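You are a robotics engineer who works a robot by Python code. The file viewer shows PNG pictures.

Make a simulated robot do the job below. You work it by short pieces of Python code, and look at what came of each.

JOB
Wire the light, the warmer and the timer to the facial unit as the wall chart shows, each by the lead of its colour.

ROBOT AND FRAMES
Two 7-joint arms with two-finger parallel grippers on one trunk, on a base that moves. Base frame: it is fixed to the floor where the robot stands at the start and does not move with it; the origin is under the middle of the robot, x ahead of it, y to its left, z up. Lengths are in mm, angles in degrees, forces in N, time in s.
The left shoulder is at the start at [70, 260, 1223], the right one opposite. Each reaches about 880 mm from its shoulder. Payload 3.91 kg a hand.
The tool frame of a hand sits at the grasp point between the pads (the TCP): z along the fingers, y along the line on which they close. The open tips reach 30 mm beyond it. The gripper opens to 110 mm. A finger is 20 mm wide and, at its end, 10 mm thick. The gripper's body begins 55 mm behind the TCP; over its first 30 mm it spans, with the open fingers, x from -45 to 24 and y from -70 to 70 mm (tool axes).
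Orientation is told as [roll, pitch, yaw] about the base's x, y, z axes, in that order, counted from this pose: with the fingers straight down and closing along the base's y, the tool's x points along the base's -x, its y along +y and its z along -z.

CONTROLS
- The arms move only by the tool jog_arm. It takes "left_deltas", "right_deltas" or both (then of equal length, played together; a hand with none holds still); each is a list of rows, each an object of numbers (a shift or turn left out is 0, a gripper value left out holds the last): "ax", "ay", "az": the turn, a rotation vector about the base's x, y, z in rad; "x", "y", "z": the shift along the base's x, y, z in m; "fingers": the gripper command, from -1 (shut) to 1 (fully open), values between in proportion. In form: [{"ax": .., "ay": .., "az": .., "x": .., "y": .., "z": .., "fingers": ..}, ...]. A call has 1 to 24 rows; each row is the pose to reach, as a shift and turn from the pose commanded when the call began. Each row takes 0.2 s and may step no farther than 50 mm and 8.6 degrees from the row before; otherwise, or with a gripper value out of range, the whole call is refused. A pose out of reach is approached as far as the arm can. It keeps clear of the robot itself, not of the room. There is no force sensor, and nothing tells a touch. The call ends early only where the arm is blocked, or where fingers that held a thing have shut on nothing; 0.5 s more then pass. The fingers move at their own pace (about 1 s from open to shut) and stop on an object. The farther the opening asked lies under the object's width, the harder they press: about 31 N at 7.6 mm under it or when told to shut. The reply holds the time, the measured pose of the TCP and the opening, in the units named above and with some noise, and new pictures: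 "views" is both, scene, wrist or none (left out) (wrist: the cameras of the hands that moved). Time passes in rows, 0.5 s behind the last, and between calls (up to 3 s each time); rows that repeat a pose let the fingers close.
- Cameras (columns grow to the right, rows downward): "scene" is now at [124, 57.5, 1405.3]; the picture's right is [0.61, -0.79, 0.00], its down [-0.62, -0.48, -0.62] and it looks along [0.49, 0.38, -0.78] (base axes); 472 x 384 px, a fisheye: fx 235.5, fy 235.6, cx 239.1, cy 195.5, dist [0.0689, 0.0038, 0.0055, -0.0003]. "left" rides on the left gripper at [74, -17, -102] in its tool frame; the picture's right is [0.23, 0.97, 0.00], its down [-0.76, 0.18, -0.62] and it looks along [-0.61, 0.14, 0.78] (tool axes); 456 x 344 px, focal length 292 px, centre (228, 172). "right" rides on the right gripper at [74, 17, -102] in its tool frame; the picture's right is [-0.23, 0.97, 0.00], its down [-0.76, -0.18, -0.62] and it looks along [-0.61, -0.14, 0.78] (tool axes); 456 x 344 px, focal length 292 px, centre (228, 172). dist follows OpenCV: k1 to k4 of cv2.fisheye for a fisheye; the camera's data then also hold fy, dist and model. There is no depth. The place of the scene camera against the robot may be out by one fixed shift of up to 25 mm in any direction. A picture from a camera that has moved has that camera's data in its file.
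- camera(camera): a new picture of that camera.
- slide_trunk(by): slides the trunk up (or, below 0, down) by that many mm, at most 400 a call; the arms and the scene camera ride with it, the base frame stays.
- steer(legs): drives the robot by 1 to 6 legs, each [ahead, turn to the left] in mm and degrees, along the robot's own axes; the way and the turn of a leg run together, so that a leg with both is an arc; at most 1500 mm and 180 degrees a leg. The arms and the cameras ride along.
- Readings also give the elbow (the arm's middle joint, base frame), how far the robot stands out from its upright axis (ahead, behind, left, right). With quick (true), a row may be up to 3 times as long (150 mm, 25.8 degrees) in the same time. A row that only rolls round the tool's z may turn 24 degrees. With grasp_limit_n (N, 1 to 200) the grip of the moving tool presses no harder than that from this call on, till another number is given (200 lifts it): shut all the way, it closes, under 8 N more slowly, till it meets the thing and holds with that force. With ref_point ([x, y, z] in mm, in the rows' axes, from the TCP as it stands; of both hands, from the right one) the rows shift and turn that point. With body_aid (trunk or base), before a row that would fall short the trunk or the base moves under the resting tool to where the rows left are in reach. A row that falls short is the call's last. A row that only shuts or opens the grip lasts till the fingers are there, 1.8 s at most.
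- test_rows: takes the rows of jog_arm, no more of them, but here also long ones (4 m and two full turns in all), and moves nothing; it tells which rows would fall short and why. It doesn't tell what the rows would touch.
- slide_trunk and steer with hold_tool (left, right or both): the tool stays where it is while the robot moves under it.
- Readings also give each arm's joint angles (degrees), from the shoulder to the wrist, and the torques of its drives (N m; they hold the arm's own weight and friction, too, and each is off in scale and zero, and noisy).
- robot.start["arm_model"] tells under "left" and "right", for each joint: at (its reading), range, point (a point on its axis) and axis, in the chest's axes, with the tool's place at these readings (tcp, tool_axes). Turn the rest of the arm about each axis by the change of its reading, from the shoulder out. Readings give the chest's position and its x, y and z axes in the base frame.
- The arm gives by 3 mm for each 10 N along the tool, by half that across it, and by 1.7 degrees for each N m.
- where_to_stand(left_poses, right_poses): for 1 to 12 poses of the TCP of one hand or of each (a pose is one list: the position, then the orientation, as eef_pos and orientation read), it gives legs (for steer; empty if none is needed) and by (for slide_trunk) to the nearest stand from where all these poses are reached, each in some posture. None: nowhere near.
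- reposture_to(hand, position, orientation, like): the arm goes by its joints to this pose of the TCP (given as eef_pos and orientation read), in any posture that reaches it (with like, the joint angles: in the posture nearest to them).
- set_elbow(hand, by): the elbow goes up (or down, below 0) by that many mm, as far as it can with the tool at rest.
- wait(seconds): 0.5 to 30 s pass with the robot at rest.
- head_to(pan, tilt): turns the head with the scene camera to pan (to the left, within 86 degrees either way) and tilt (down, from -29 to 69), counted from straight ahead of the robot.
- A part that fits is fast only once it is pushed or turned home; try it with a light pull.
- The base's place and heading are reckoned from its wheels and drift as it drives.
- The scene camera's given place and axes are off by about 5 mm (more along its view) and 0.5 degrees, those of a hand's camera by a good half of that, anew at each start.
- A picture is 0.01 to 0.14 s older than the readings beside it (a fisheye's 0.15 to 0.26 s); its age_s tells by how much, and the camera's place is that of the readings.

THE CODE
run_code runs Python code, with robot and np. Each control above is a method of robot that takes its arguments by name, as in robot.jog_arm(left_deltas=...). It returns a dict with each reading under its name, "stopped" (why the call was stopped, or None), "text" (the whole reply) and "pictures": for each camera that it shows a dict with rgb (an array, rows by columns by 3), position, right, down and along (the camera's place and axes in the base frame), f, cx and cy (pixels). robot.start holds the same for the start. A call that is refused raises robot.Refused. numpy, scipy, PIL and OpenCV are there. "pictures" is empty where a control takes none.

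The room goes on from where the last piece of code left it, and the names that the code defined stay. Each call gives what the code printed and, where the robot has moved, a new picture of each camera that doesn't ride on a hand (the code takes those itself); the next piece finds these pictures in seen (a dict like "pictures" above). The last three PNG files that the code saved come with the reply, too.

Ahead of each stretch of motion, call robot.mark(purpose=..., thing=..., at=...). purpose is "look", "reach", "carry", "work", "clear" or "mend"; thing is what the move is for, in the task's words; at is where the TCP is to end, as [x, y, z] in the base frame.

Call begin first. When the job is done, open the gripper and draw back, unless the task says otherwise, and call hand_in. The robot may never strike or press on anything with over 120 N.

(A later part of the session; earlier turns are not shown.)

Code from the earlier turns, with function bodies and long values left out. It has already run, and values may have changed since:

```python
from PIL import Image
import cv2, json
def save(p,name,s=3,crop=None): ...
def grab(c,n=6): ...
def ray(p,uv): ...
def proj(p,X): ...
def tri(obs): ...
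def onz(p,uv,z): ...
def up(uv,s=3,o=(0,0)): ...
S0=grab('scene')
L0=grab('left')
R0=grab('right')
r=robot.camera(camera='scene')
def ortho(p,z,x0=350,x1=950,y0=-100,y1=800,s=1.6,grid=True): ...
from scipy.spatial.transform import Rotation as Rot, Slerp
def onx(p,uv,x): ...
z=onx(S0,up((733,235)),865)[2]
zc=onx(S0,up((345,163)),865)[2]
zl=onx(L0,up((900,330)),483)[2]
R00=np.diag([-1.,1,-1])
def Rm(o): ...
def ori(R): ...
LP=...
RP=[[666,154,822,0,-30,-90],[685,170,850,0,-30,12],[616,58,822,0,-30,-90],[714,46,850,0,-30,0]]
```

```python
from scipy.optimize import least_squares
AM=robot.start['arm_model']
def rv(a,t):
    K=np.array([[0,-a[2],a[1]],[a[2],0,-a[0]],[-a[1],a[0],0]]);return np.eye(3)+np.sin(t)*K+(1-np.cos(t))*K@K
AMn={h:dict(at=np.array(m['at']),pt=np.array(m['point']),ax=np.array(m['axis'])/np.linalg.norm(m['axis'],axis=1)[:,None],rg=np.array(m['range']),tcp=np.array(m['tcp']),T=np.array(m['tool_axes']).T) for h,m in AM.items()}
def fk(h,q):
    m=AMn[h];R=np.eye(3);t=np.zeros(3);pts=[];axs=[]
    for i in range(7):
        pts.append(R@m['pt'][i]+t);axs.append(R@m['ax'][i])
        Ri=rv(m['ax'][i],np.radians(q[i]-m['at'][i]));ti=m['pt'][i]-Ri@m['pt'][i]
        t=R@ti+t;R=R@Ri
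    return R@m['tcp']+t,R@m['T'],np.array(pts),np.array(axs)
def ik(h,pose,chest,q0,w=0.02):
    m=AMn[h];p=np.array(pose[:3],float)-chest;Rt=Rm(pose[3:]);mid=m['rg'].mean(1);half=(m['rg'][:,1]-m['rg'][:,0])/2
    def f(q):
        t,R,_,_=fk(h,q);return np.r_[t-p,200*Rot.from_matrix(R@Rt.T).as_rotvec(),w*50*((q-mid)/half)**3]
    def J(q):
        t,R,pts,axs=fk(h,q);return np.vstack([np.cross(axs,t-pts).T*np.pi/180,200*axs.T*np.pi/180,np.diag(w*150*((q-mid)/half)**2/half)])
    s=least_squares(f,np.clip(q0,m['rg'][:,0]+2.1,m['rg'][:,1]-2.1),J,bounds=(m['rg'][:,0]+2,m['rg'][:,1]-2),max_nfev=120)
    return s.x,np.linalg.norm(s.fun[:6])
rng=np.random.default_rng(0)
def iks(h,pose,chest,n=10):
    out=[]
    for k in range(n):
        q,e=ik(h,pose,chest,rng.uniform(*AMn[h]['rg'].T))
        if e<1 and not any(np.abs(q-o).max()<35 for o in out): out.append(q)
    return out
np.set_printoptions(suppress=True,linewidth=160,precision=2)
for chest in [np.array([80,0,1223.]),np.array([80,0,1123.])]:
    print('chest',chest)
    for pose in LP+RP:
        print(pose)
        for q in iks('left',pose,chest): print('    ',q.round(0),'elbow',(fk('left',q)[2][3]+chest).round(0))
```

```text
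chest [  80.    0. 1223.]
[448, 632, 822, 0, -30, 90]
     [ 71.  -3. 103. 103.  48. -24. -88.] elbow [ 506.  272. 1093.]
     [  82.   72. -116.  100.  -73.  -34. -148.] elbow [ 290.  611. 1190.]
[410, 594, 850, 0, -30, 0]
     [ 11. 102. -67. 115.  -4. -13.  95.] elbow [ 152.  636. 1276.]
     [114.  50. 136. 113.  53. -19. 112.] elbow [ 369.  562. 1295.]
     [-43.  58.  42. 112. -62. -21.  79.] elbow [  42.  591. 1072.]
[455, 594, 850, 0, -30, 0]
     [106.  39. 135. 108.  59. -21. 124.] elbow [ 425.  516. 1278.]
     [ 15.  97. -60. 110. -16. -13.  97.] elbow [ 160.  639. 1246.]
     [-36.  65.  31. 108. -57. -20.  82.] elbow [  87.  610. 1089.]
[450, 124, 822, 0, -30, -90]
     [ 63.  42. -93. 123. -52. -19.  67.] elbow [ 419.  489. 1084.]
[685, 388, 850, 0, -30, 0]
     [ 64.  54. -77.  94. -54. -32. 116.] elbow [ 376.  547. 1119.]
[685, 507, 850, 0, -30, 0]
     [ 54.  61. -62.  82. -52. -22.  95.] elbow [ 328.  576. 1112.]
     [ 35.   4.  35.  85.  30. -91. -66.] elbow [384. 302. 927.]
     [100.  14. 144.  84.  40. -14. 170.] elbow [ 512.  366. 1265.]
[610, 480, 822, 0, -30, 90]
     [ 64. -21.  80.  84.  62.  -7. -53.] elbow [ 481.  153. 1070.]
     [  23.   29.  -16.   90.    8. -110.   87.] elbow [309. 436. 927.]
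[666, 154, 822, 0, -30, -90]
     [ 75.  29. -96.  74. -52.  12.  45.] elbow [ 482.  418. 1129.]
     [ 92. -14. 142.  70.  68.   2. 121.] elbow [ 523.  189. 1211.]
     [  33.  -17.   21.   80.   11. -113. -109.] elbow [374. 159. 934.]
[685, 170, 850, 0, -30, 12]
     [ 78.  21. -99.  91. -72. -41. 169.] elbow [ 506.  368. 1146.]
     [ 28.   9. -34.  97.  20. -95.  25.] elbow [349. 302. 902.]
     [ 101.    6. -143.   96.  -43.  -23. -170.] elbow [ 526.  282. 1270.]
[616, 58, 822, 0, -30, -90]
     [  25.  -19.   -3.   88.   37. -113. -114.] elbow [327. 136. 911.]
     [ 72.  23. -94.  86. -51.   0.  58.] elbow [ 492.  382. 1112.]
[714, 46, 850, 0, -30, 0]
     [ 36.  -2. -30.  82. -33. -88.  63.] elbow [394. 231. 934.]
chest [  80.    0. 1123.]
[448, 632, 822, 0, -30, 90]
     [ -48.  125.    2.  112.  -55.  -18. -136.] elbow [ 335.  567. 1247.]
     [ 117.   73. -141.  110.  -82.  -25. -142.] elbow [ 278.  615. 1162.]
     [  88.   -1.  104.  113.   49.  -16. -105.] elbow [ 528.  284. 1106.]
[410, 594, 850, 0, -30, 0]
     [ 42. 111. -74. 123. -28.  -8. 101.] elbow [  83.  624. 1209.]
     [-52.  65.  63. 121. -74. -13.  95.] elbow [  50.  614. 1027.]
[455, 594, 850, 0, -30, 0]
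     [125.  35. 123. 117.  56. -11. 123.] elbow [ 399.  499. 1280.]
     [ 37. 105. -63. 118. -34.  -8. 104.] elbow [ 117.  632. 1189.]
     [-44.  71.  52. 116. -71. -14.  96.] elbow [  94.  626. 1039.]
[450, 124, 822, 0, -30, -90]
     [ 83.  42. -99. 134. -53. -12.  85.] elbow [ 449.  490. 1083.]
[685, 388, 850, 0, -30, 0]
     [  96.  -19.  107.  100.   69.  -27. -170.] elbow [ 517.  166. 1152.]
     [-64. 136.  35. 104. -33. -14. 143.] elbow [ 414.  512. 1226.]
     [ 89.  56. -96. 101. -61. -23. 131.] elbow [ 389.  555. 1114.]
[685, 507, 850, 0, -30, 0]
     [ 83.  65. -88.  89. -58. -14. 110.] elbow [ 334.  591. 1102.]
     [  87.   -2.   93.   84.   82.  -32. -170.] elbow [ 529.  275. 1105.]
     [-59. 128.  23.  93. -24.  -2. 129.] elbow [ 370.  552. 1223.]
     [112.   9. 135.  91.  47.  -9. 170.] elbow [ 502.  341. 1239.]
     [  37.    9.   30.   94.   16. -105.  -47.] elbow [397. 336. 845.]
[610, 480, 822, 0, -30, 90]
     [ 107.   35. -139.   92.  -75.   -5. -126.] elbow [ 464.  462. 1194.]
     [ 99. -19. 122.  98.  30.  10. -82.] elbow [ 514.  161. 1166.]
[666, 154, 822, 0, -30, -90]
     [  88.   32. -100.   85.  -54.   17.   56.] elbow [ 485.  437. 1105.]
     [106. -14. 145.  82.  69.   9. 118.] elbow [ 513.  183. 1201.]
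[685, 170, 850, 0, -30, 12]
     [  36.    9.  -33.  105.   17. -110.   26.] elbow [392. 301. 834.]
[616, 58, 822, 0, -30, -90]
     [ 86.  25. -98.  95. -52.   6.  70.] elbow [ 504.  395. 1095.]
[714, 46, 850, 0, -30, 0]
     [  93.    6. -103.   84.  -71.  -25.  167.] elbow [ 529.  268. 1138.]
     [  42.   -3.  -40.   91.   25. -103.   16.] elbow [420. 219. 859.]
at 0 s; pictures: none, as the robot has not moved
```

```python
def manifold(h,pose,chest,q0,step=6,n=150):
    m=AMn[h];p=np.array(pose[:3],float)-chest;Rt=Rm(pose[3:])
    def corr(q):
        for _ in range(30):
            t,R,pts,axs=fk(h,q);e=np.r_[t-p,200*Rot.from_matrix(R@Rt.T).as_rotvec()]
            J=np.vstack([np.cross(axs,t-pts).T,200*axs.T])*np.pi/180
            if np.linalg.norm(e)<0.05:break
            d=np.linalg.pinv(J)@e;q=q-d*min(1,15/np.abs(d).max())
        return q,J,np.linalg.norm(e)
    q,J,e=corr(np.array(q0,float))
    if e>1: return []
    out=[q];n0=np.linalg.svd(J)[2][-1]
    for sg in (1,-1):
        qq=q.copy();nn=sg*n0;L=[]
        for k in range(n):
            qq,J,e=corr(qq+step*nn);v=np.linalg.svd(J)[2][-1];nn=v*np.sign(v@nn)
            if e>1 or (qq[:6]<m['rg'][:6,0]).any() or (qq[:6]>m['rg'][:6,1]).any(): break
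            L.append(qq)
        out=out+L if sg==1 else L[::-1]+out
    return out
for chest in [np.array([80,0,1223.]),np.array([80,0,1300.])]:
  for pose in [LP[0],LP[6],LP[2],RP[1],RP[3]]:
    print(chest,pose)
    q0=[60,40,-60,100,-40,-50,170 if pose[5]>50 else 120]
    for q in manifold('left',pose,chest,q0)[::5]: print('    ',q.round(0),(fk('left',q)[2][3]+chest).round(0))
```

```text
[  80.    0. 1223.] [448, 632, 822, 0, -30, 90]
     [ 44.  72. -63.  98. -87. -43. 206.] [ 257.  612. 1131.]
[  80.    0. 1223.] [610, 480, 822, 0, -30, 90]
     [  60.   39.  -66.   70. -105.  -49.  217.] [ 426.  478. 1081.]
[  80.    0. 1223.] [455, 594, 850, 0, -30, 0]
     [ 122.  103. -145.  109.  -38.  -16.   89.] [ 106.  633. 1166.]
     [  99.   98. -130.  110.  -30.  -14.   92.] [ 123.  638. 1199.]
     [  76.   96. -112.  110.  -25.  -14.   94.] [ 134.  639. 1216.]
     [ 53.  96. -92. 110. -22. -13.  95.] [ 143.  640. 1227.]
     [ 31.  96. -73. 110. -18. -13.  96.] [ 152.  639. 1238.]
     [  8.  98. -54. 110. -14. -13.  98.] [ 165.  638. 1250.]
     [-16. 101. -37. 111.  -7. -12. 101.] [ 189.  635. 1271.]
     [-37. 110. -30. 111.   8. -13. 106.] [ 243.  620. 1301.]
     [-54. 123. -33. 110.  28. -14. 114.] [ 320.  586. 1316.]
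[  80.    0. 1223.] [685, 170, 850, 0, -30, 12]
     [ 59.  20. -64.  87. -90. -58. 157.] [ 471.  362. 1049.]
[  80.    0. 1223.] [714, 46, 850, 0, -30, 0]
     [ 35. -22. -23.  72.  76. -71. -49.] [369. 106. 954.]
     [ 35. -13. -37.  75.  67. -82. -29.] [379. 155. 939.]
     [ 35.  -8. -41.  79.  48. -86.  -7.] [380. 190. 930.]
     [ 34.  -4. -39.  82.  27. -88.  13.] [379. 211. 924.]
     [ 34.  -3. -36.  84.   4. -88.  32.] [380. 223. 923.]
     [ 35.  -2. -32.  83. -19. -88.  51.] [387. 229. 928.]
     [ 37.  -2. -30.  80. -41. -87.  71.] [400. 232. 939.]
     [ 42.  -1. -31.  76. -61. -84.  92.] [422. 237. 960.]
     [ 49.   2. -41.  72. -74. -76. 113.] [452. 251. 993.]
     [ 58.   5. -59.  72. -76. -62. 130.] [ 481.  269. 1038.]
     [ 69.   7. -79.  73. -72. -48. 143.] [ 505.  277. 1090.]
     [  79.    6. -100.   75.  -64.  -36.  155.] [ 522.  269. 1146.]
     [  89.    2. -119.   78.  -54.  -24.  167.] [ 529.  243. 1201.]
     [  97.   -6. -139.   80.  -42.  -15.  179.] [ 524.  201. 1249.]
[  80.    0. 1300.] [448, 632, 822, 0, -30, 90]
     [ 11.  57. -18.  85. -83. -61. 182.] [ 221.  573. 1097.]
     [ 22.  64. -42.  86. -77. -52. 190.] [ 241.  591. 1139.]
     [ 37.  68. -65.  88. -71. -46. 196.] [ 262.  599. 1171.]
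     [ 52.  68. -89.  89. -66. -41. 201.] [ 284.  600. 1198.]
     [  68.   67. -113.   90.  -60.  -36.  207.] [ 309.  596. 1223.]
     [  82.   62. -137.   91.  -52.  -31.  213.] [ 342.  584. 1250.]
[  80.    0. 1300.] [610, 480, 822, 0, -30, 90]
     [ 53.  37. -65.  61. -88. -54. 202.] [ 415.  464. 1120.]
[  80.    0. 1300.] [455, 594, 850, 0, -30, 0]
     [  90.   86. -146.  101.   -4.  -13.   94.] [ 194.  636. 1274.]
     [  70.   87. -124.  101.   -6.  -13.   93.] [ 186.  637. 1269.]
     [  49.   88. -102.  101.   -8.  -13.   92.] [ 181.  637. 1265.]
     [ 29.  88. -80. 101.  -9. -14.  92.] [ 177.  637. 1262.]
     [  8.  87. -58. 101. -10. -14.  91.] [ 172.  637. 1258.]
     [-12.  86. -36. 101. -12. -14.  90.] [ 165.  636. 1252.]
     [-29.  82. -13. 101. -18. -14.  87.] [ 147.  634. 1234.]
     [-33.  70.   6. 100. -33. -17.  78.] [ 109.  618. 1179.]
     [-26.  56.  20.  98. -51. -23.  68.] [  87.  581. 1107.]
     [-17.  43.  33.  96. -69. -32.  58.] [  97.  531. 1040.]
[  80.    0. 1300.] [685, 170, 850, 0, -30, 12]
     [ 24. -21.  -3.  81.  65. -60. -50.] [319. 124. 989.]
     [ 23. -10. -20.  82.  63. -71. -31.] [320. 186. 969.]
     [ 23.  -1. -30.  84.  50. -78.  -9.] [321. 238. 962.]
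     [ 23.   5. -33.  87.  31. -81.  13.] [321. 274. 961.]
     [ 23.   8. -33.  88.  10. -82.  34.] [324. 297. 965.]
     [ 25.  11. -31.  88. -12. -82.  54.] [332. 314. 971.]
     [ 28.  13. -32.  87. -33. -81.  75.] [349. 326. 984.]
     [ 33.  15. -36.  84. -51. -78.  97.] [ 375.  340. 1005.]
     [ 42.  18. -49.  82. -63. -71. 118.] [ 409.  358. 1040.]
     [ 52.  21. -68.  81. -65. -61. 136.] [ 444.  371. 1087.]
     [ 64.  22. -88.  82. -62. -50. 150.] [ 476.  370. 1140.]
     [  75.   18. -110.   83.  -56.  -40.  163.] [ 503.  352. 1195.]
     [  85.   12. -130.   85.  -46.  -32.  176.] [ 522.  314. 1247.]
[  80.    0. 1300.] [714, 46, 850, 0, -30, 0]
     [ 28. -22. -16.  67.  51. -61. -31.] [ 337.  109. 1007.]
     [ 28. -14. -29.  70.  40. -70. -10.] [344. 157. 991.]
     [ 29.  -7. -35.  72.  24. -74.  13.] [354. 196. 986.]
     [ 31.  -2. -39.  74.   4. -76.  35.] [366. 226. 990.]
     [ 35.   1. -41.  73. -16. -75.  56.] [ 385.  247. 1002.]
     [ 40.   4. -46.  71. -34. -72.  78.] [ 410.  263. 1023.]
     [ 48.   6. -57.  68. -48. -65. 100.] [ 441.  273. 1057.]
     [ 57.   7. -73.  66. -54. -55. 120.] [ 472.  276. 1100.]
     [ 67.   6. -93.  66. -54. -43. 137.] [ 497.  268. 1148.]
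     [  76.    2. -113.   67.  -50.  -32.  152.] [ 515.  247. 1196.]
     [  84.   -4. -132.   69.  -42.  -22.  168.] [ 522.  211. 1240.]
at 0 s; pictures: none, as the robot has not moved
```

```python
def margin(q,h='left'):
    rg=AMn[h]['rg'];return min((q-rg[:,0]).min(),(rg[:,1]-q).min())
ALL={'redL':LP[0],'light0':LP[1],'light':LP[2],'redR':LP[3],'C':LP[4],'A':LP[5],'yelL':LP[6],'blueR':RP[0],'warm':RP[1],'yelR':RP[2],'timer':RP[3],'drag':[520,-30,900,0,-30,-70]}
def best(pose,chest):
    q0=[25,15,-20,85,0,-80,pose[5]+10]
    q,e=ik('left',pose,chest,np.array(q0,float))
    ms=manifold('left',pose,chest,q,n=40)
    if not ms: return None
    return max(ms,key=margin)
for cx in (0,80):
  for cz in (1280,1340,1400):
    chest=np.array([cx,0,cz],float);print(chest)
    for n,pose in ALL.items():
        q=best(pose,chest)
        print('   ',n,None if q is None else (q.round(0),round(margin(q)),(fk('left',q)[2][3]+chest).round(0)))
print(robot.test_rows(left_deltas=[{'x':0.04,'y':0.2,'z':-0.2,'az':0.3}]))
```

```text
[   0.    0. 1280.]
    redL (array([ 14.,  34.,  17.,  78., -58., -90., 124.]), 25, array([172., 478., 987.]))
    light0 (array([  30.,    0.,   76.,  100.,    1., -100.,  -77.]), 15, array([265., 293., 956.]))
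    light (array([ 31.,   2.,  71.,  94.,  -2., -96., -69.]), 19, array([272., 300., 961.]))
    redR (array([  10.,  -21.,   11.,  102.,   19., -113., -115.]), 2, array([160., 130., 935.]))
    C (array([  73.,   40., -101.,   67.,  -37.,  -16.,  112.]), 46, array([ 362.,  482., 1184.]))
    A (array([ 70.,  45., -97.,  53., -35.,  -3.,  98.]), 49, array([ 339.,  508., 1180.]))
    yelL (array([ 40.,  15., -24.,  48.,  55., -86.,  44.]), 29, array([ 329.,  348., 1016.]))
    blueR (array([ 52.,  -1.,  26.,  26., -46., -79., -60.]), 22, array([ 385.,  264., 1068.]))
    warm (array([ 47.,  13., -44.,  65., -48., -67.,  96.]), 36, array([ 360.,  324., 1044.]))
    yelR (array([  71.,   11., -102.,   51.,  -47.,   17.,   44.]), 34, array([ 425.,  300., 1153.]))
    timer (array([ 61.,  -1., -65.,  43., -44., -49.,  97.]), 22, array([ 406.,  228., 1106.]))
    drag (array([  26.,  -18.,  -29.,   88.,   75., -106., -108.]), 5, array([248., 126., 973.]))
[   0.    0. 1340.]
    redL (array([ 14.,  22.,   7.,  69.,  46., -77.,  32.]), 38, array([ 186.,  408., 1010.]))
    light0 (array([  31.,    4.,   70.,   86.,   59.,  -90., -129.]), 25, array([ 273.,  316., 1024.]))
    light (array([ 17.,  72., -51.,  84., -25., -12.,  83.]), 59, array([ 129.,  613., 1214.]))
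    redR (array([  12.,  -15.,   -0.,   87.,   64., -108., -149.]), 7, array([178., 164., 989.]))
    C (array([ 63.,  36., -93.,  57., -33., -16., 103.]), 51, array([ 357.,  460., 1192.]))
    A (array([ 39.,  17.,  26.,  42., -20., -56., -12.]), 40, array([ 316.,  383., 1078.]))
    yelL (array([ 43.,  24., -30.,  41., -31., -77., 128.]), 38, array([ 329.,  397., 1099.]))
    blueR None
    warm (array([ 56.,  14., -72.,  55., -42., -48., 112.]), 37, array([ 384.,  322., 1136.]))
    yelR (array([ 48.,  -4.,  -1.,  21., -54., -54., -37.]), 19, array([ 373.,  235., 1112.]))
    timer (array([ 54.,  -5., -58.,  31., -26., -46.,  75.]), 18, array([ 383.,  199., 1134.]))
    drag (array([ 24., -21.,   9.,  77., -80., -84.,   9.]), 2, array([ 241.,  129., 1027.]))
[   0.    0. 1400.]
    redL (array([ 16.,  40., -15.,  58., -31., -66., 123.]), 49, array([ 181.,  495., 1124.]))
    light0 (array([  2.,  67., -41.,  80., -18., -11.,  75.]), 64, array([  99.,  600., 1234.]))
    light (array([ 28.,  67., -74.,  74., -14.,  -7.,  85.]), 70, array([ 160.,  597., 1251.]))
    redR (array([ 17., -17.,  40.,  69., -75., -89., -48.]), 6, array([ 199.,  170., 1054.]))
    C (array([  61.,   29., -105.,   42.,  -23.,   -6.,  107.]), 40, array([ 368.,  416., 1224.]))
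    A None
    yelL None
    blueR None
    warm (array([ 51.,   9., -71.,  41., -29., -43.,  98.]), 32, array([ 370.,  288., 1169.]))
    yelR None
    timer None
    drag (array([ 55.,  12., -87.,  75., -44., -22.,  64.]), 35, array([ 380.,  305., 1186.]))
[  80.    0. 1280.]
    redL (array([ -5.,  29.,  19.,  98.,   2., -93.,  71.]), 22, array([151., 451., 952.]))
    light0 (array([  30.,   -0.,   88.,  108.,    1., -108.,  -89.]), 7, array([338., 290., 952.]))
    light (array([  30.,   -0.,   82.,  104.,   -0., -104.,  -81.]), 11, array([343., 289., 955.]))
    redR (array([  -3.,  -21.,    5.,  116.,   23., -116., -117.]), -1, array([163., 130., 924.]))
    C (array([ 68.,  51., -97.,  88., -38., -28., 115.]), 46, array([ 391.,  536., 1181.]))
    A (array([ 65.,  59., -93.,  77., -34., -14., 101.]), 50, array([ 351.,  568., 1187.]))
    yelL (array([  21.,   27.,  -15.,   83.,   -0., -101.,   95.]), 14, array([301., 423., 972.]))
    blueR (array([  36.,  -13.,   11.,   64.,   55., -105., -146.]), 10, array([390., 178., 998.]))
    warm (array([ 30.,  11., -28.,  87., -51., -83.,  89.]), 32, array([363., 321., 972.]))
    yelR (array([  30.,  -18.,   -7.,   69.,   78., -108., -152.]), 5, array([355., 141., 983.]))
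    timer (array([ 49.,   6., -55.,  70., -55., -67., 105.]), 29, array([ 447.,  272., 1044.]))
    drag (array([  12.,  -14.,  -35.,  108.,   50., -106.,  -80.]), 9, array([249., 154., 929.]))
[  80.    0. 1340.]
    redL (array([ -3.,  37.,  14.,  84., -49., -80., 127.]), 35, array([ 166.,  494., 1041.]))
    light0 (array([ 30.,  -1.,  93.,  99.,   1., -98., -94.]), 17, array([ 338.,  284., 1011.]))
    light (array([ 30.,  -1.,  86.,  95.,   1., -94., -87.]), 21, array([ 340.,  283., 1012.]))
    redR (array([  -2.,  -16.,   -0.,  104.,   49., -108., -138.]), 7, array([167., 154., 976.]))
    C (array([ 59.,  48., -93.,  80., -31., -27., 108.]), 53, array([ 387.,  519., 1197.]))
    A (array([ 57.,  54., -90.,  68., -28., -12.,  96.]), 56, array([ 358.,  548., 1207.]))
    yelL (array([ 25.,  20., -25.,  64.,  55., -88.,  50.]), 27, array([ 327.,  376., 1025.]))
    blueR (array([  66.,   21., -105.,   55.,  -40.,   19.,   38.]), 42, array([ 480.,  368., 1186.]))
    warm (array([ 37.,  19., -51.,  79., -43., -69., 101.]), 41, array([ 388.,  359., 1061.]))
    yelR (array([ 62.,  17., -99.,  67., -42.,   3.,  45.]), 40, array([ 475.,  344., 1163.]))
    timer (array([ 52.,   6., -72.,  61., -42., -55., 107.]), 29, array([ 453.,  271., 1112.]))
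    drag (array([  11.,  -19.,  -31.,   96.,   79.,  -98., -114.]), 4, array([243., 121., 999.]))
[  80.    0. 1400.]
    redL (array([ -1.,  40.,  -2.,  74., -31., -70., 123.]), 45, array([ 174.,  504., 1110.]))
    light0 (array([-26.,  43.,  20.,  86., -43., -21.,  46.]), 40, array([  59.,  526., 1145.]))
    light (array([ -5.,  70., -41.,  85., -12., -11.,  77.]), 59, array([ 161.,  609., 1252.]))
    redR (array([ 44.,  35., -94.,  94., -34., -16.,  38.]), 50, array([ 374.,  452., 1162.]))
    C (array([ 51.,  43., -88.,  69., -25., -25.,  99.]), 59, array([ 383.,  494., 1213.]))
    A (array([ 52.,  47., -90.,  55., -22.,  -7.,  93.]), 53, array([ 369.,  518., 1227.]))
    yelL (array([ 24.,  16., -19.,  54.,  35., -77.,  67.]), 38, array([ 325.,  357., 1077.]))
    blueR (array([ 39.,   1.,  16.,  26., -49., -63., -58.]), 24, array([ 412.,  274., 1126.]))
    warm (array([ 46.,  19., -77.,  68., -35., -54., 114.]), 42, array([ 421.,  356., 1152.]))
    yelR (array([ 56.,  12., -97.,  52., -40.,   7.,  35.]), 35, array([ 458.,  309., 1184.]))
    timer (array([ 47.,   3., -72.,  50., -27., -50.,  92.]), 26, array([ 433.,  248., 1147.]))
    drag (array([ 50.,  16., -87.,  91., -44., -33.,  70.]), 39, array([ 436.,  333., 1162.]))
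{'stopped': None, 'text': 'every row is in reach', 'every row is in reach': '', 'pictures': {}}
at 0 s; pictures: scene
```

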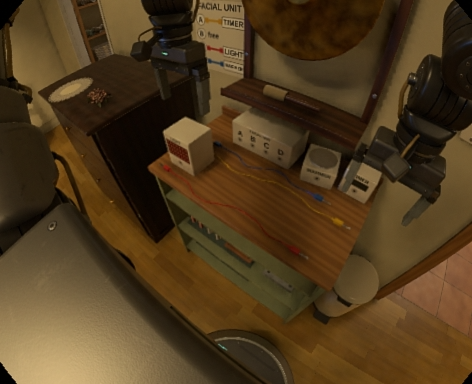

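```python
print('carcass foot',onz(S0,up((858,965)),0),onz(S0,up((565,753)),0),'base rim',onz(S0,up((790,1005)),250),onz(S0,up((850,1070)),250))
robot.mark(purpose='reach',thing='red lead',at=[486,421,1323])
r=robot.steer(legs=[[75,0]]);print(r['text'])
V={}
def shot(name,r,cam='left',n=6):
    p=grab(cam,n);p['tcp']=np.array(r[cam+'_eef_pos']) if cam!='scene' else None
    if cam!='scene':
        p['ori']=np.array(r[cam+'_orientation']);p['gap']=r[cam+'_finger_gap']
    V[name]=p;return p
shot('L1',r);shot('R1',r,'right');shot('S1',r,'scene')
r=robot.slide_trunk(by=150);print(r['text'])
shot('L2',r);shot('R2',r,'right');shot('S2',r,'scene')
save(V['L1'],'a.png',3);save(V['L2'],'b.png',3);save(V['S2'],'c.png',3)
```

```text
carcass foot [446.2 -28.5   0. ] [434.9 723.5   0. ] base rim [276.1  37.4 250. ] [247.8 -93.6 250. ]
t: 1.7
left_eef_pos: [483.2, 420.3, 1174.4]
left_orientation: [0.0, -0.1, 0.0]
left_finger_gap: 110.4
left_joint angles: [-18.1, 135.2, 25.7, 117.9, -67.4, 36.9, 143.3]
left_joint torques: [11.43, 10.4, 5.1, -4.68, 0.03, -0.08, -0.04]
left_elbow: [259.3, 515.0, 1480.5]
right_eef_pos: [529.2, 8.3, 1116.4]
right_orientation: [0.0, -0.1, 0.0]
right_finger_gap: 110.0
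right_joint angles: [119.3, -0.3, -98.8, 97.0, -77.2, 28.0, -171.8]
right_joint torques: [21.89, 2.35, 4.69, -3.62, 0.04, -0.08, 0.15]
right_elbow: [477.7, -229.0, 1404.1]
trunk travel left (down, up): [-733.0, 207.0]
robot x, y, heading: [72.9, -0.0, -0.1]
stands out: [500.0, 284.0, 601.0, 323.0]
chest position: [72.3, 0.3, 1222.9]
chest axes: [[1.0, -0.0002, 0.0026], [0.0002, 1.0, -0.0001], [-0.0026, 0.0001, 1.0]]
head pan, tilt: [37.8, 51.5]
t: 4.1
left_eef_pos: [487.3, 420.6, 1324.1]
left_orientation: [0.0, 0.1, 0.0]
left_finger_gap: 110.4
left_joint angles: [-18.2, 135.2, 25.6, 118.0, -67.3, 36.8, 143.2]
left_joint torques: [12.33, 11.36, 5.3, -4.89, -0.04, 0.08, -0.15]
left_elbow: [260.3, 517.5, 1628.4]
right_eef_pos: [533.4, 9.6, 1264.2]
right_orientation: [0.0, 0.0, 0.0]
right_finger_gap: 110.0
right_joint angles: [119.2, -0.4, -98.9, 97.0, -77.2, 27.9, -171.8]
right_joint torques: [21.92, 3.8, 4.84, -3.68, 0.02, 0.06, 0.05]
right_elbow: [476.9, -226.3, 1552.4]
trunk travel left (down, up): [-883.0, 57.0]
robot x, y, heading: [72.9, -0.0, -0.1]
stands out: [503.0, 284.0, 601.0, 323.0]
chest position: [76.2, 0.4, 1373.2]
chest axes: [[1.0, -0.0001, -0.0004], [0.0001, 1.0, -0.0004], [0.0004, 0.0004, 1.0]]
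head pan, tilt: [37.8, 51.5]
at 4 s; pictures: scene, a.png, b.png, c.png
```

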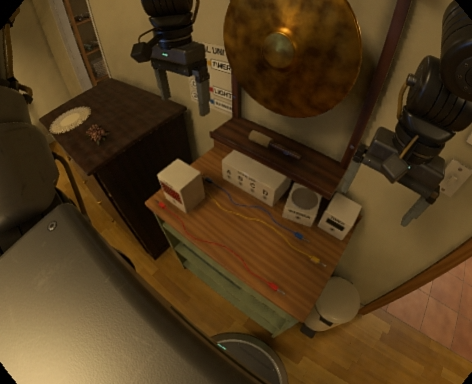

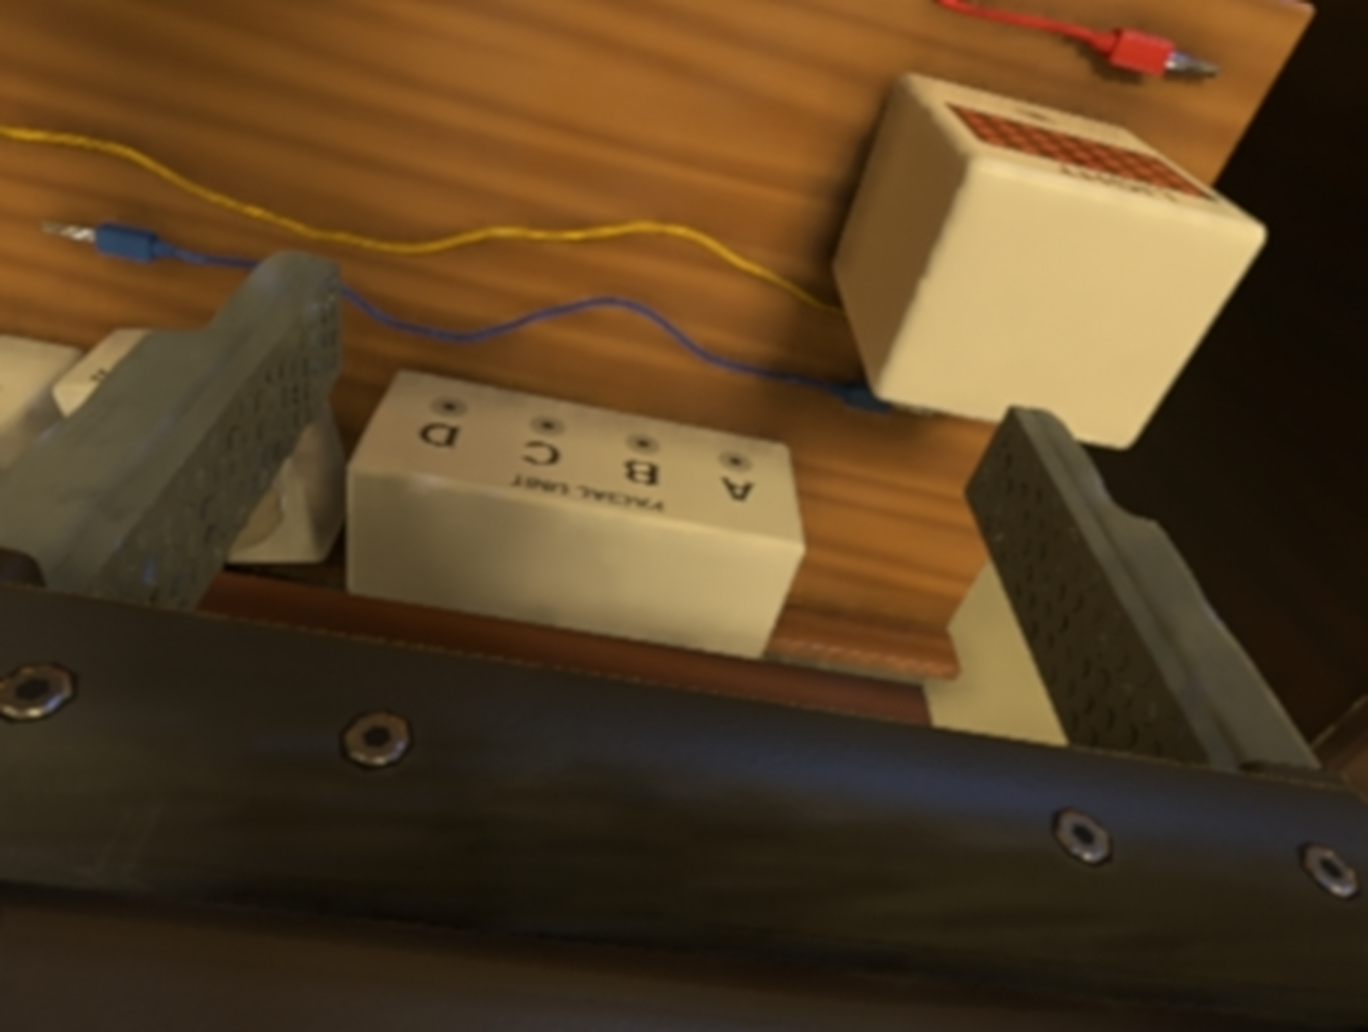

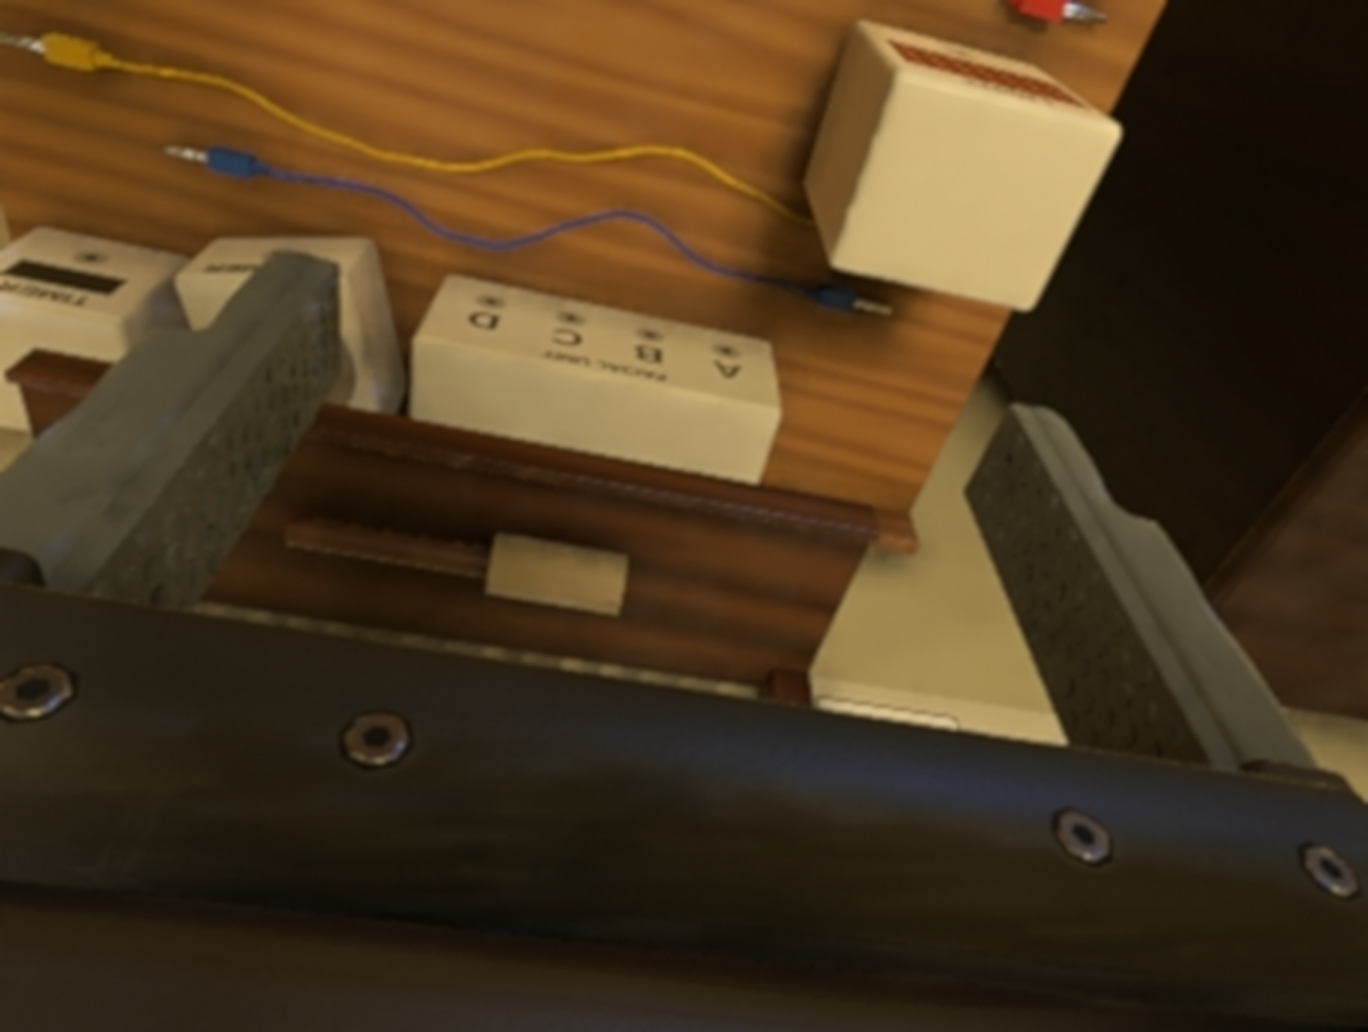

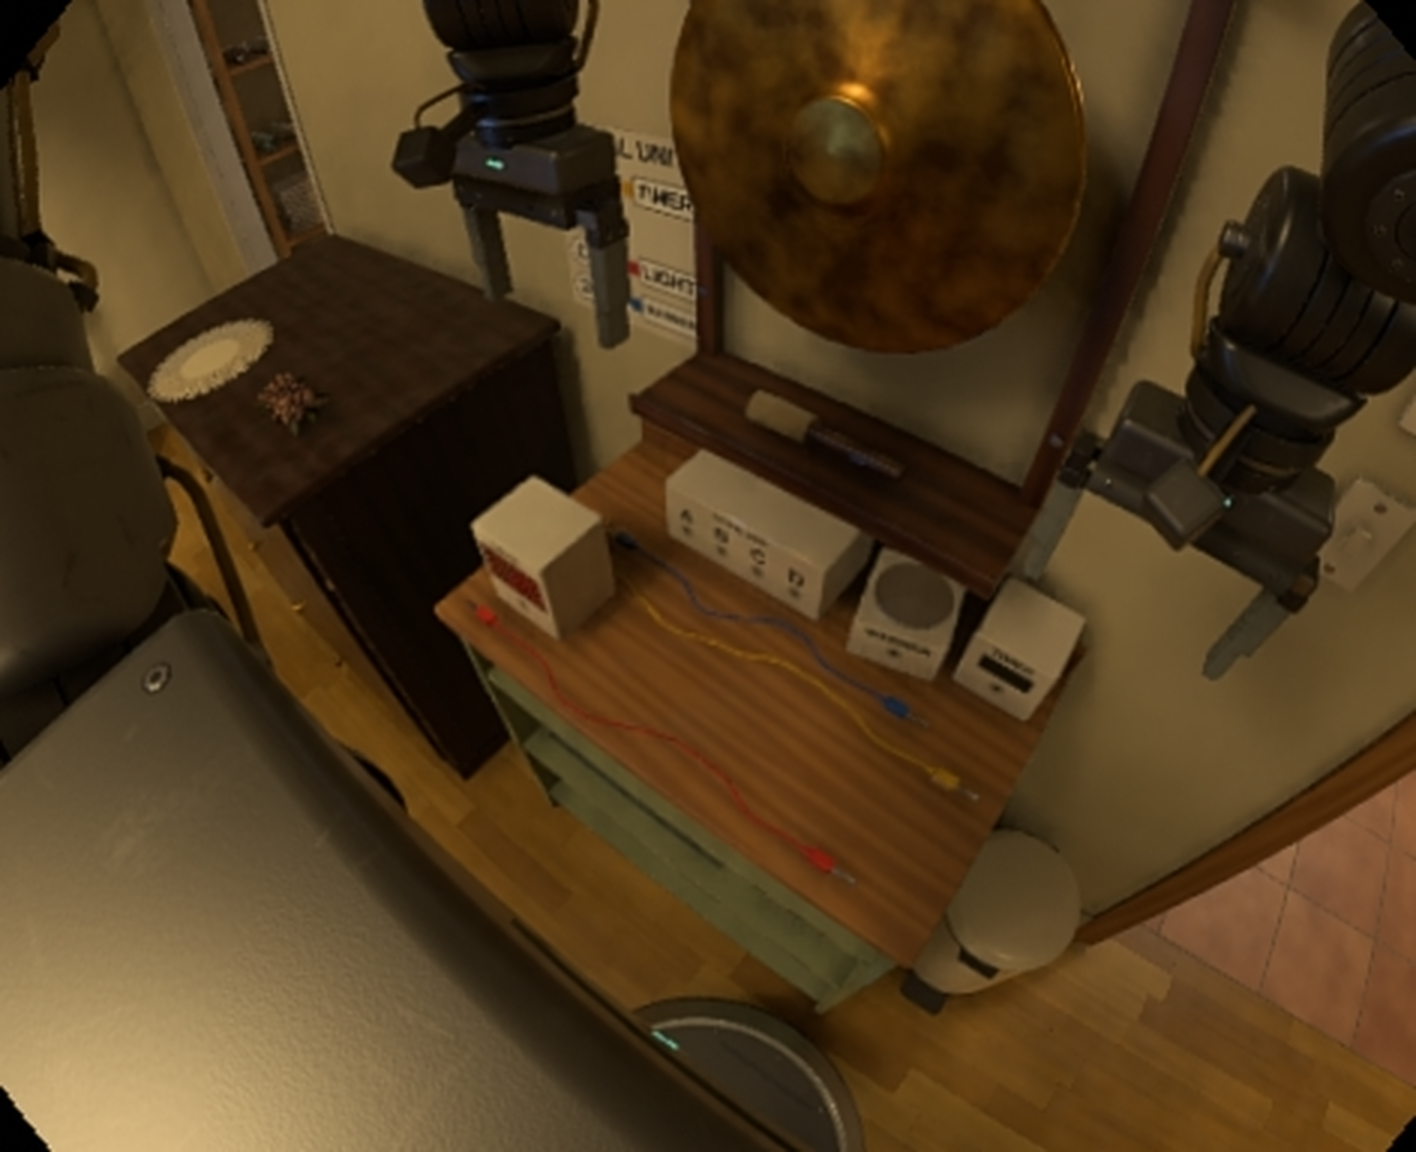

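```python
V['L0']=L0;V['R0']=R0;V['S0']=S0
for k in ['L1','L2','R1','R2']: print(k,V[k]['position'],V[k]['tcp'],V[k]['position']-V[k]['tcp'],V[k]['along'].round(4).tolist())
L1,L2,S2,R2=V['L1'],V['L2'],V['S2'],V['R2']
print('shelf L top',tri([(S0,up((665,268))),(S2,up((630,398))),(L2,up((876,532)))]))
print('shelf L bot',tri([(S0,up((665,285))),(S2,up((632,411))),(L2,up((872,508))),(L1,up((922,686)))]))
print('shelf R top',tri([(S2,up((992,586))),(L2,up((5,374)))]))
print('shelf R bot',tri([(S2,up((986,599))),(L2,up((33,350)))]))
print('A',tri([(L0,up((707,548))),(L1,up((735,460))),(L2,up((727,350)))]))
print('D',tri([(L0,up((441,501))),(L1,up((449,406))),(L2,up((490,301)))]))
print('redtip',tri([(L0,up((1139,215))),(L1,up((1219,69))),(L2,up((1107,18)))]))
save(ortho(L2,790),'a.png',1);save(ortho(R2,790),'b.png',1);save(V['S1'],'c.png',3)
def rows_to(p0,R0_,way,g0=None,mm=45,deg=8):
    # way: list of (pos, R, fingers or None); smooth rows relative to p0,R0_
    rows=[];p=np.array(p0,float);R=R0_;g=g0
    for w in way:
        p1,R1=np.array(w[0],float),w[1];g1=w[2] if len(w)>2 else None;m=w[3] if len(w)>3 else mm
        a=Rot.from_matrix(R1@R.T).as_rotvec()
        n=max(1,int(np.ceil(np.linalg.norm(p1-p)/m)),int(np.ceil(np.degrees(np.linalg.norm(a))/deg)))
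        for i in range(1,n+1):
            s=i/n;d=(p+(p1-p)*s-p0)/1000;v=Rot.from_matrix(Rot.from_rotvec(a*s).as_matrix()@R@R0_.T).as_rotvec()
            row=dict(zip(['x','y','z','ax','ay','az'],map(float,np.r_[d,v])))
            if g1 is not None: row['fingers']=float(g1)
            rows.append(row)
        p,R=p1,R1
    return rows
p0=np.array(r['left_eef_pos']);Rc=Rm(r['left_orientation'])
rows=rows_to(p0,Rc,[([430,600,1000],Rm([0,-30,90])),([448,632,822],Rm([0,-30,90]))])
print(len(rows),robot.test_rows(left_deltas=rows)['text'])
```

```text
L1 [ 410.2  403.  1277.2] [ 483.2  420.3 1174.4] [-73.  -17.3 102.8] [0.6081, 0.1439, -0.7807]
L2 [ 413.7  405.5 1426.4] [ 487.3  420.6 1324.1] [-73.6 -15.1 102.3] [0.6064, 0.1418, -0.7823]
R1 [ 457.3   26.  1219.1] [ 529.2    8.3 1116.4] [-71.9  17.7 102.7] [0.6095, -0.1418, -0.7799]
R2 [ 460.3   26.7 1367.5] [ 533.4    9.6 1264.2] [-73.1  17.1 103.3] [0.6052, -0.142, -0.7833]
shelf L top (array([ 712.1,  594.1, 1019.8]), [0.4, 1.8, 1.8])
shelf L bot (array([712.4, 595.4, 994.9]), [0.8, 2.0, 1.8, 4.3])
shelf R top (array([ 723.9,  101.5, 1005.9]), [2.4, 2.4])
shelf R bot (array([723.9, 101.8, 981.5]), [0.8, 0.8])
A (array([722.3, 510.7, 808.6]), [0.6, 0.8, 0.9])
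D (array([723.1, 326.6, 808.7]), [0.4, 0.6, 0.7])
redtip (array([448.1, 693. , 783.9]), [0.7, 1.9, 1.4])
17 left hand would fall short: row 4, 5, 6, 7, 8, 9, 10, 11, 12, 13, 14, 15, 16, 17 (row 4: joint 7 at its end (1 is at the shoulder); short by 5.0 mm and 1.0 degrees; another posture of the arm reaches the last pose; with body_aid the robot looks for a place from which the rows are in reach)
at 4 s; pictures: scene, a.png, b.png, c.png
```

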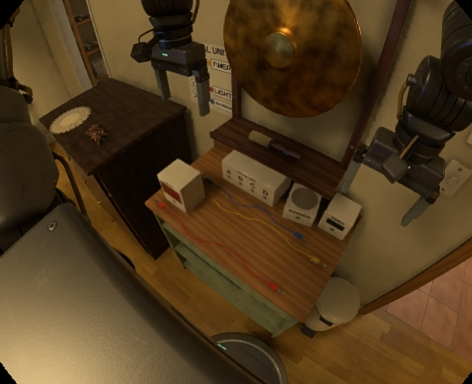

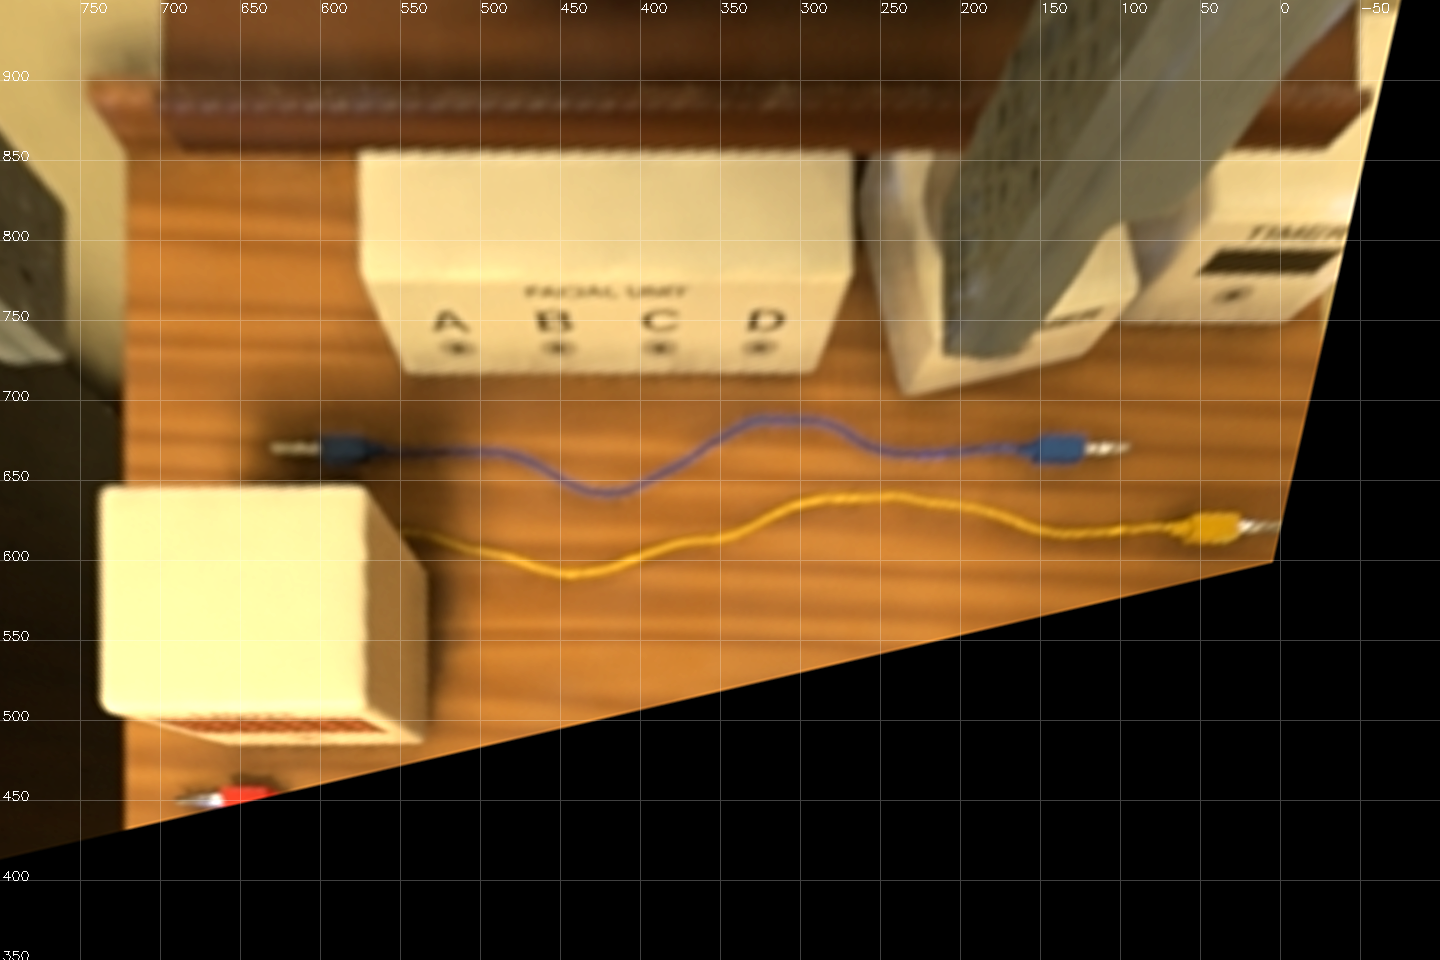

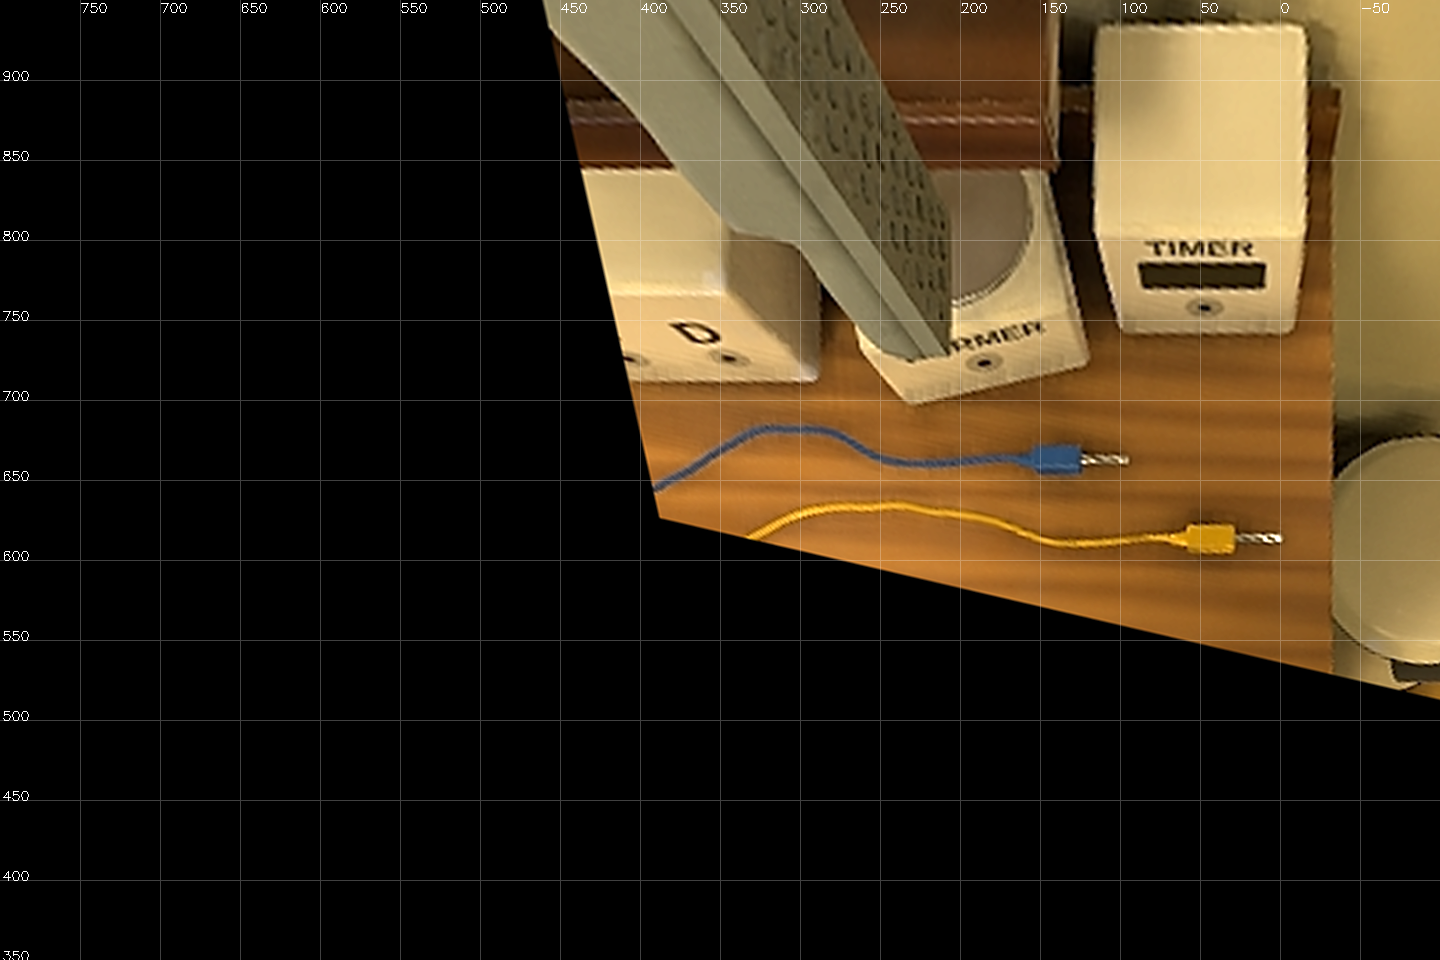

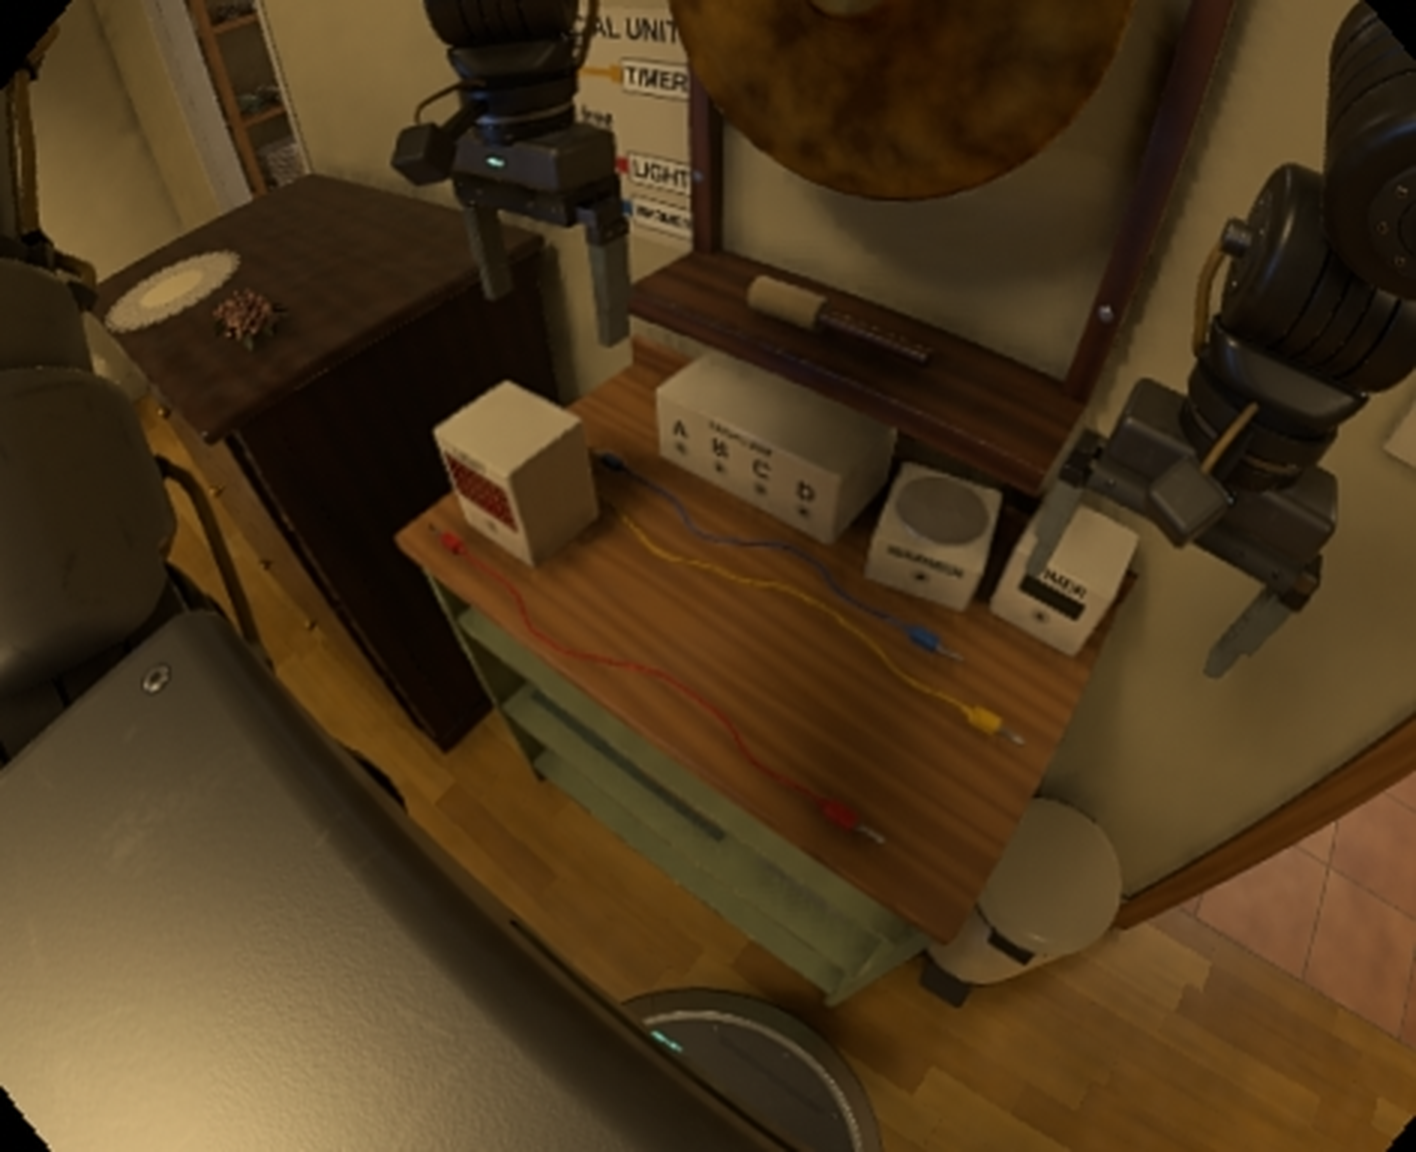

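```python
def toolcam(p):
    R=Rm(p['ori']);q=dict(p)
    q['position']=R.T@(p['position']-p['tcp'])
    for k in ['right','down','along']: q[k]=R.T@p[k]
    return q
L0['tcp']=np.array(robot.start['left_eef_pos']);L0['ori']=np.zeros(3)
for k in ['L0','L1','L2']:
    t=toolcam(V[k]);print(t['position'],t['right'].round(4).tolist(),t['along'].round(4).tolist())
TC=toolcam(L0);TC['position']=np.array([73.6,-17,-102.4])
pts=np.array([[x,y,z] for z in (30,0,-30) for y in (-55.2,55.2) for x in (10,-10)])
uv=proj(TC,pts)
def draw(p,uvs,name,s=3,crop=None,gain=1.3):
    im=Image.fromarray(np.clip(p['rgb']*gain,0,255).astype(np.uint8));o=(0,0)
    if crop: im=im.crop(crop);o=crop[:2]
    im=np.array(im.resize((int(im.width*s),int(im.height*s)),Image.BICUBIC))
    for u,v in uvs: cv2.drawMarker(im,(int(round((u-o[0]+.5)*s-.5)),int(round((v-o[1]+.5)*s-.5))),(0,255,0),cv2.MARKER_CROSS,9,1)
    Image.fromarray(im).save(name)
draw(L0,uv,'a.png',10,(40,70,140,170),1.7);draw(L0,uv,'b.png',10,(300,120,400,220),1.7)
print(uv)
chest=np.array([75,0,1373.])
q0=np.array(r['left_joint angles'])
pre=[450,195,960,0,-30,-90]
ms=manifold('left',pre,chest,[55,45,-94,105,-40,-16,50])
for q in ms[::4]: print(q.round(0),(fk('left',q)[2][3]+chest).round(0))
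rows=rows_to(p0,Rc,[(pre[:3],Rm(pre[3:])),([450,124,822],Rm([0,-30,-90]))])
print(len(rows),robot.test_rows(left_deltas=rows)['text'])
```

```text
[  73.3  -17.4 -102.5] [0.2288, 0.9735, -0.0004] [-0.6065, 0.1429, 0.7822]
[  72.82  -17.3  -102.93] [0.2287, 0.9735, -0.0016] [-0.6067, 0.1439, 0.7818]
[  73.78  -15.1  -102.17] [0.2273, 0.9738, -0.0] [-0.6078, 0.1418, 0.7812]
[[117.27  84.54]
 [117.31 121.57]
 [334.72 131.38]
 [318.73 161.41]
 [ 94.35 114.67]
 [ 96.62 155.72]
 [354.17 166.35]
 [333.85 198.36]
 [ 59.45 160.55]
 [ 66.39 205.59]
 [382.26 216.86]
 [354.99 250.06]]
[  92.   40. -144.  121.  -12.  -10.   62.] [ 447.  490. 1361.]
[  84.   47. -128.  121.  -26.  -11.   59.] [ 418.  519. 1324.]
[  73.   51. -111.  121.  -37.  -12.   57.] [ 392.  535. 1287.]
[ 61.  52. -93. 121. -48. -13.  55.] [ 369.  540. 1249.]
[ 50.  52. -75. 120. -59. -14.  54.] [ 347.  538. 1211.]
[ 39.  48. -58. 120. -70. -16.  52.] [ 326.  526. 1172.]
[ 29.  43. -41. 119. -83. -18.  51.] [ 307.  502. 1130.]
16 left hand would fall short: row 10, 11, 12, 13, 14, 15, 16 (row 10: joint 1, 2 at its end (1 is at the shoulder); short by 8.0 mm and 2.0 degrees; another posture of the arm reaches the last pose; with body_aid the robot looks for a place from which the rows are in reach)
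at 4 s; pictures: scene, a.png, b.png
```

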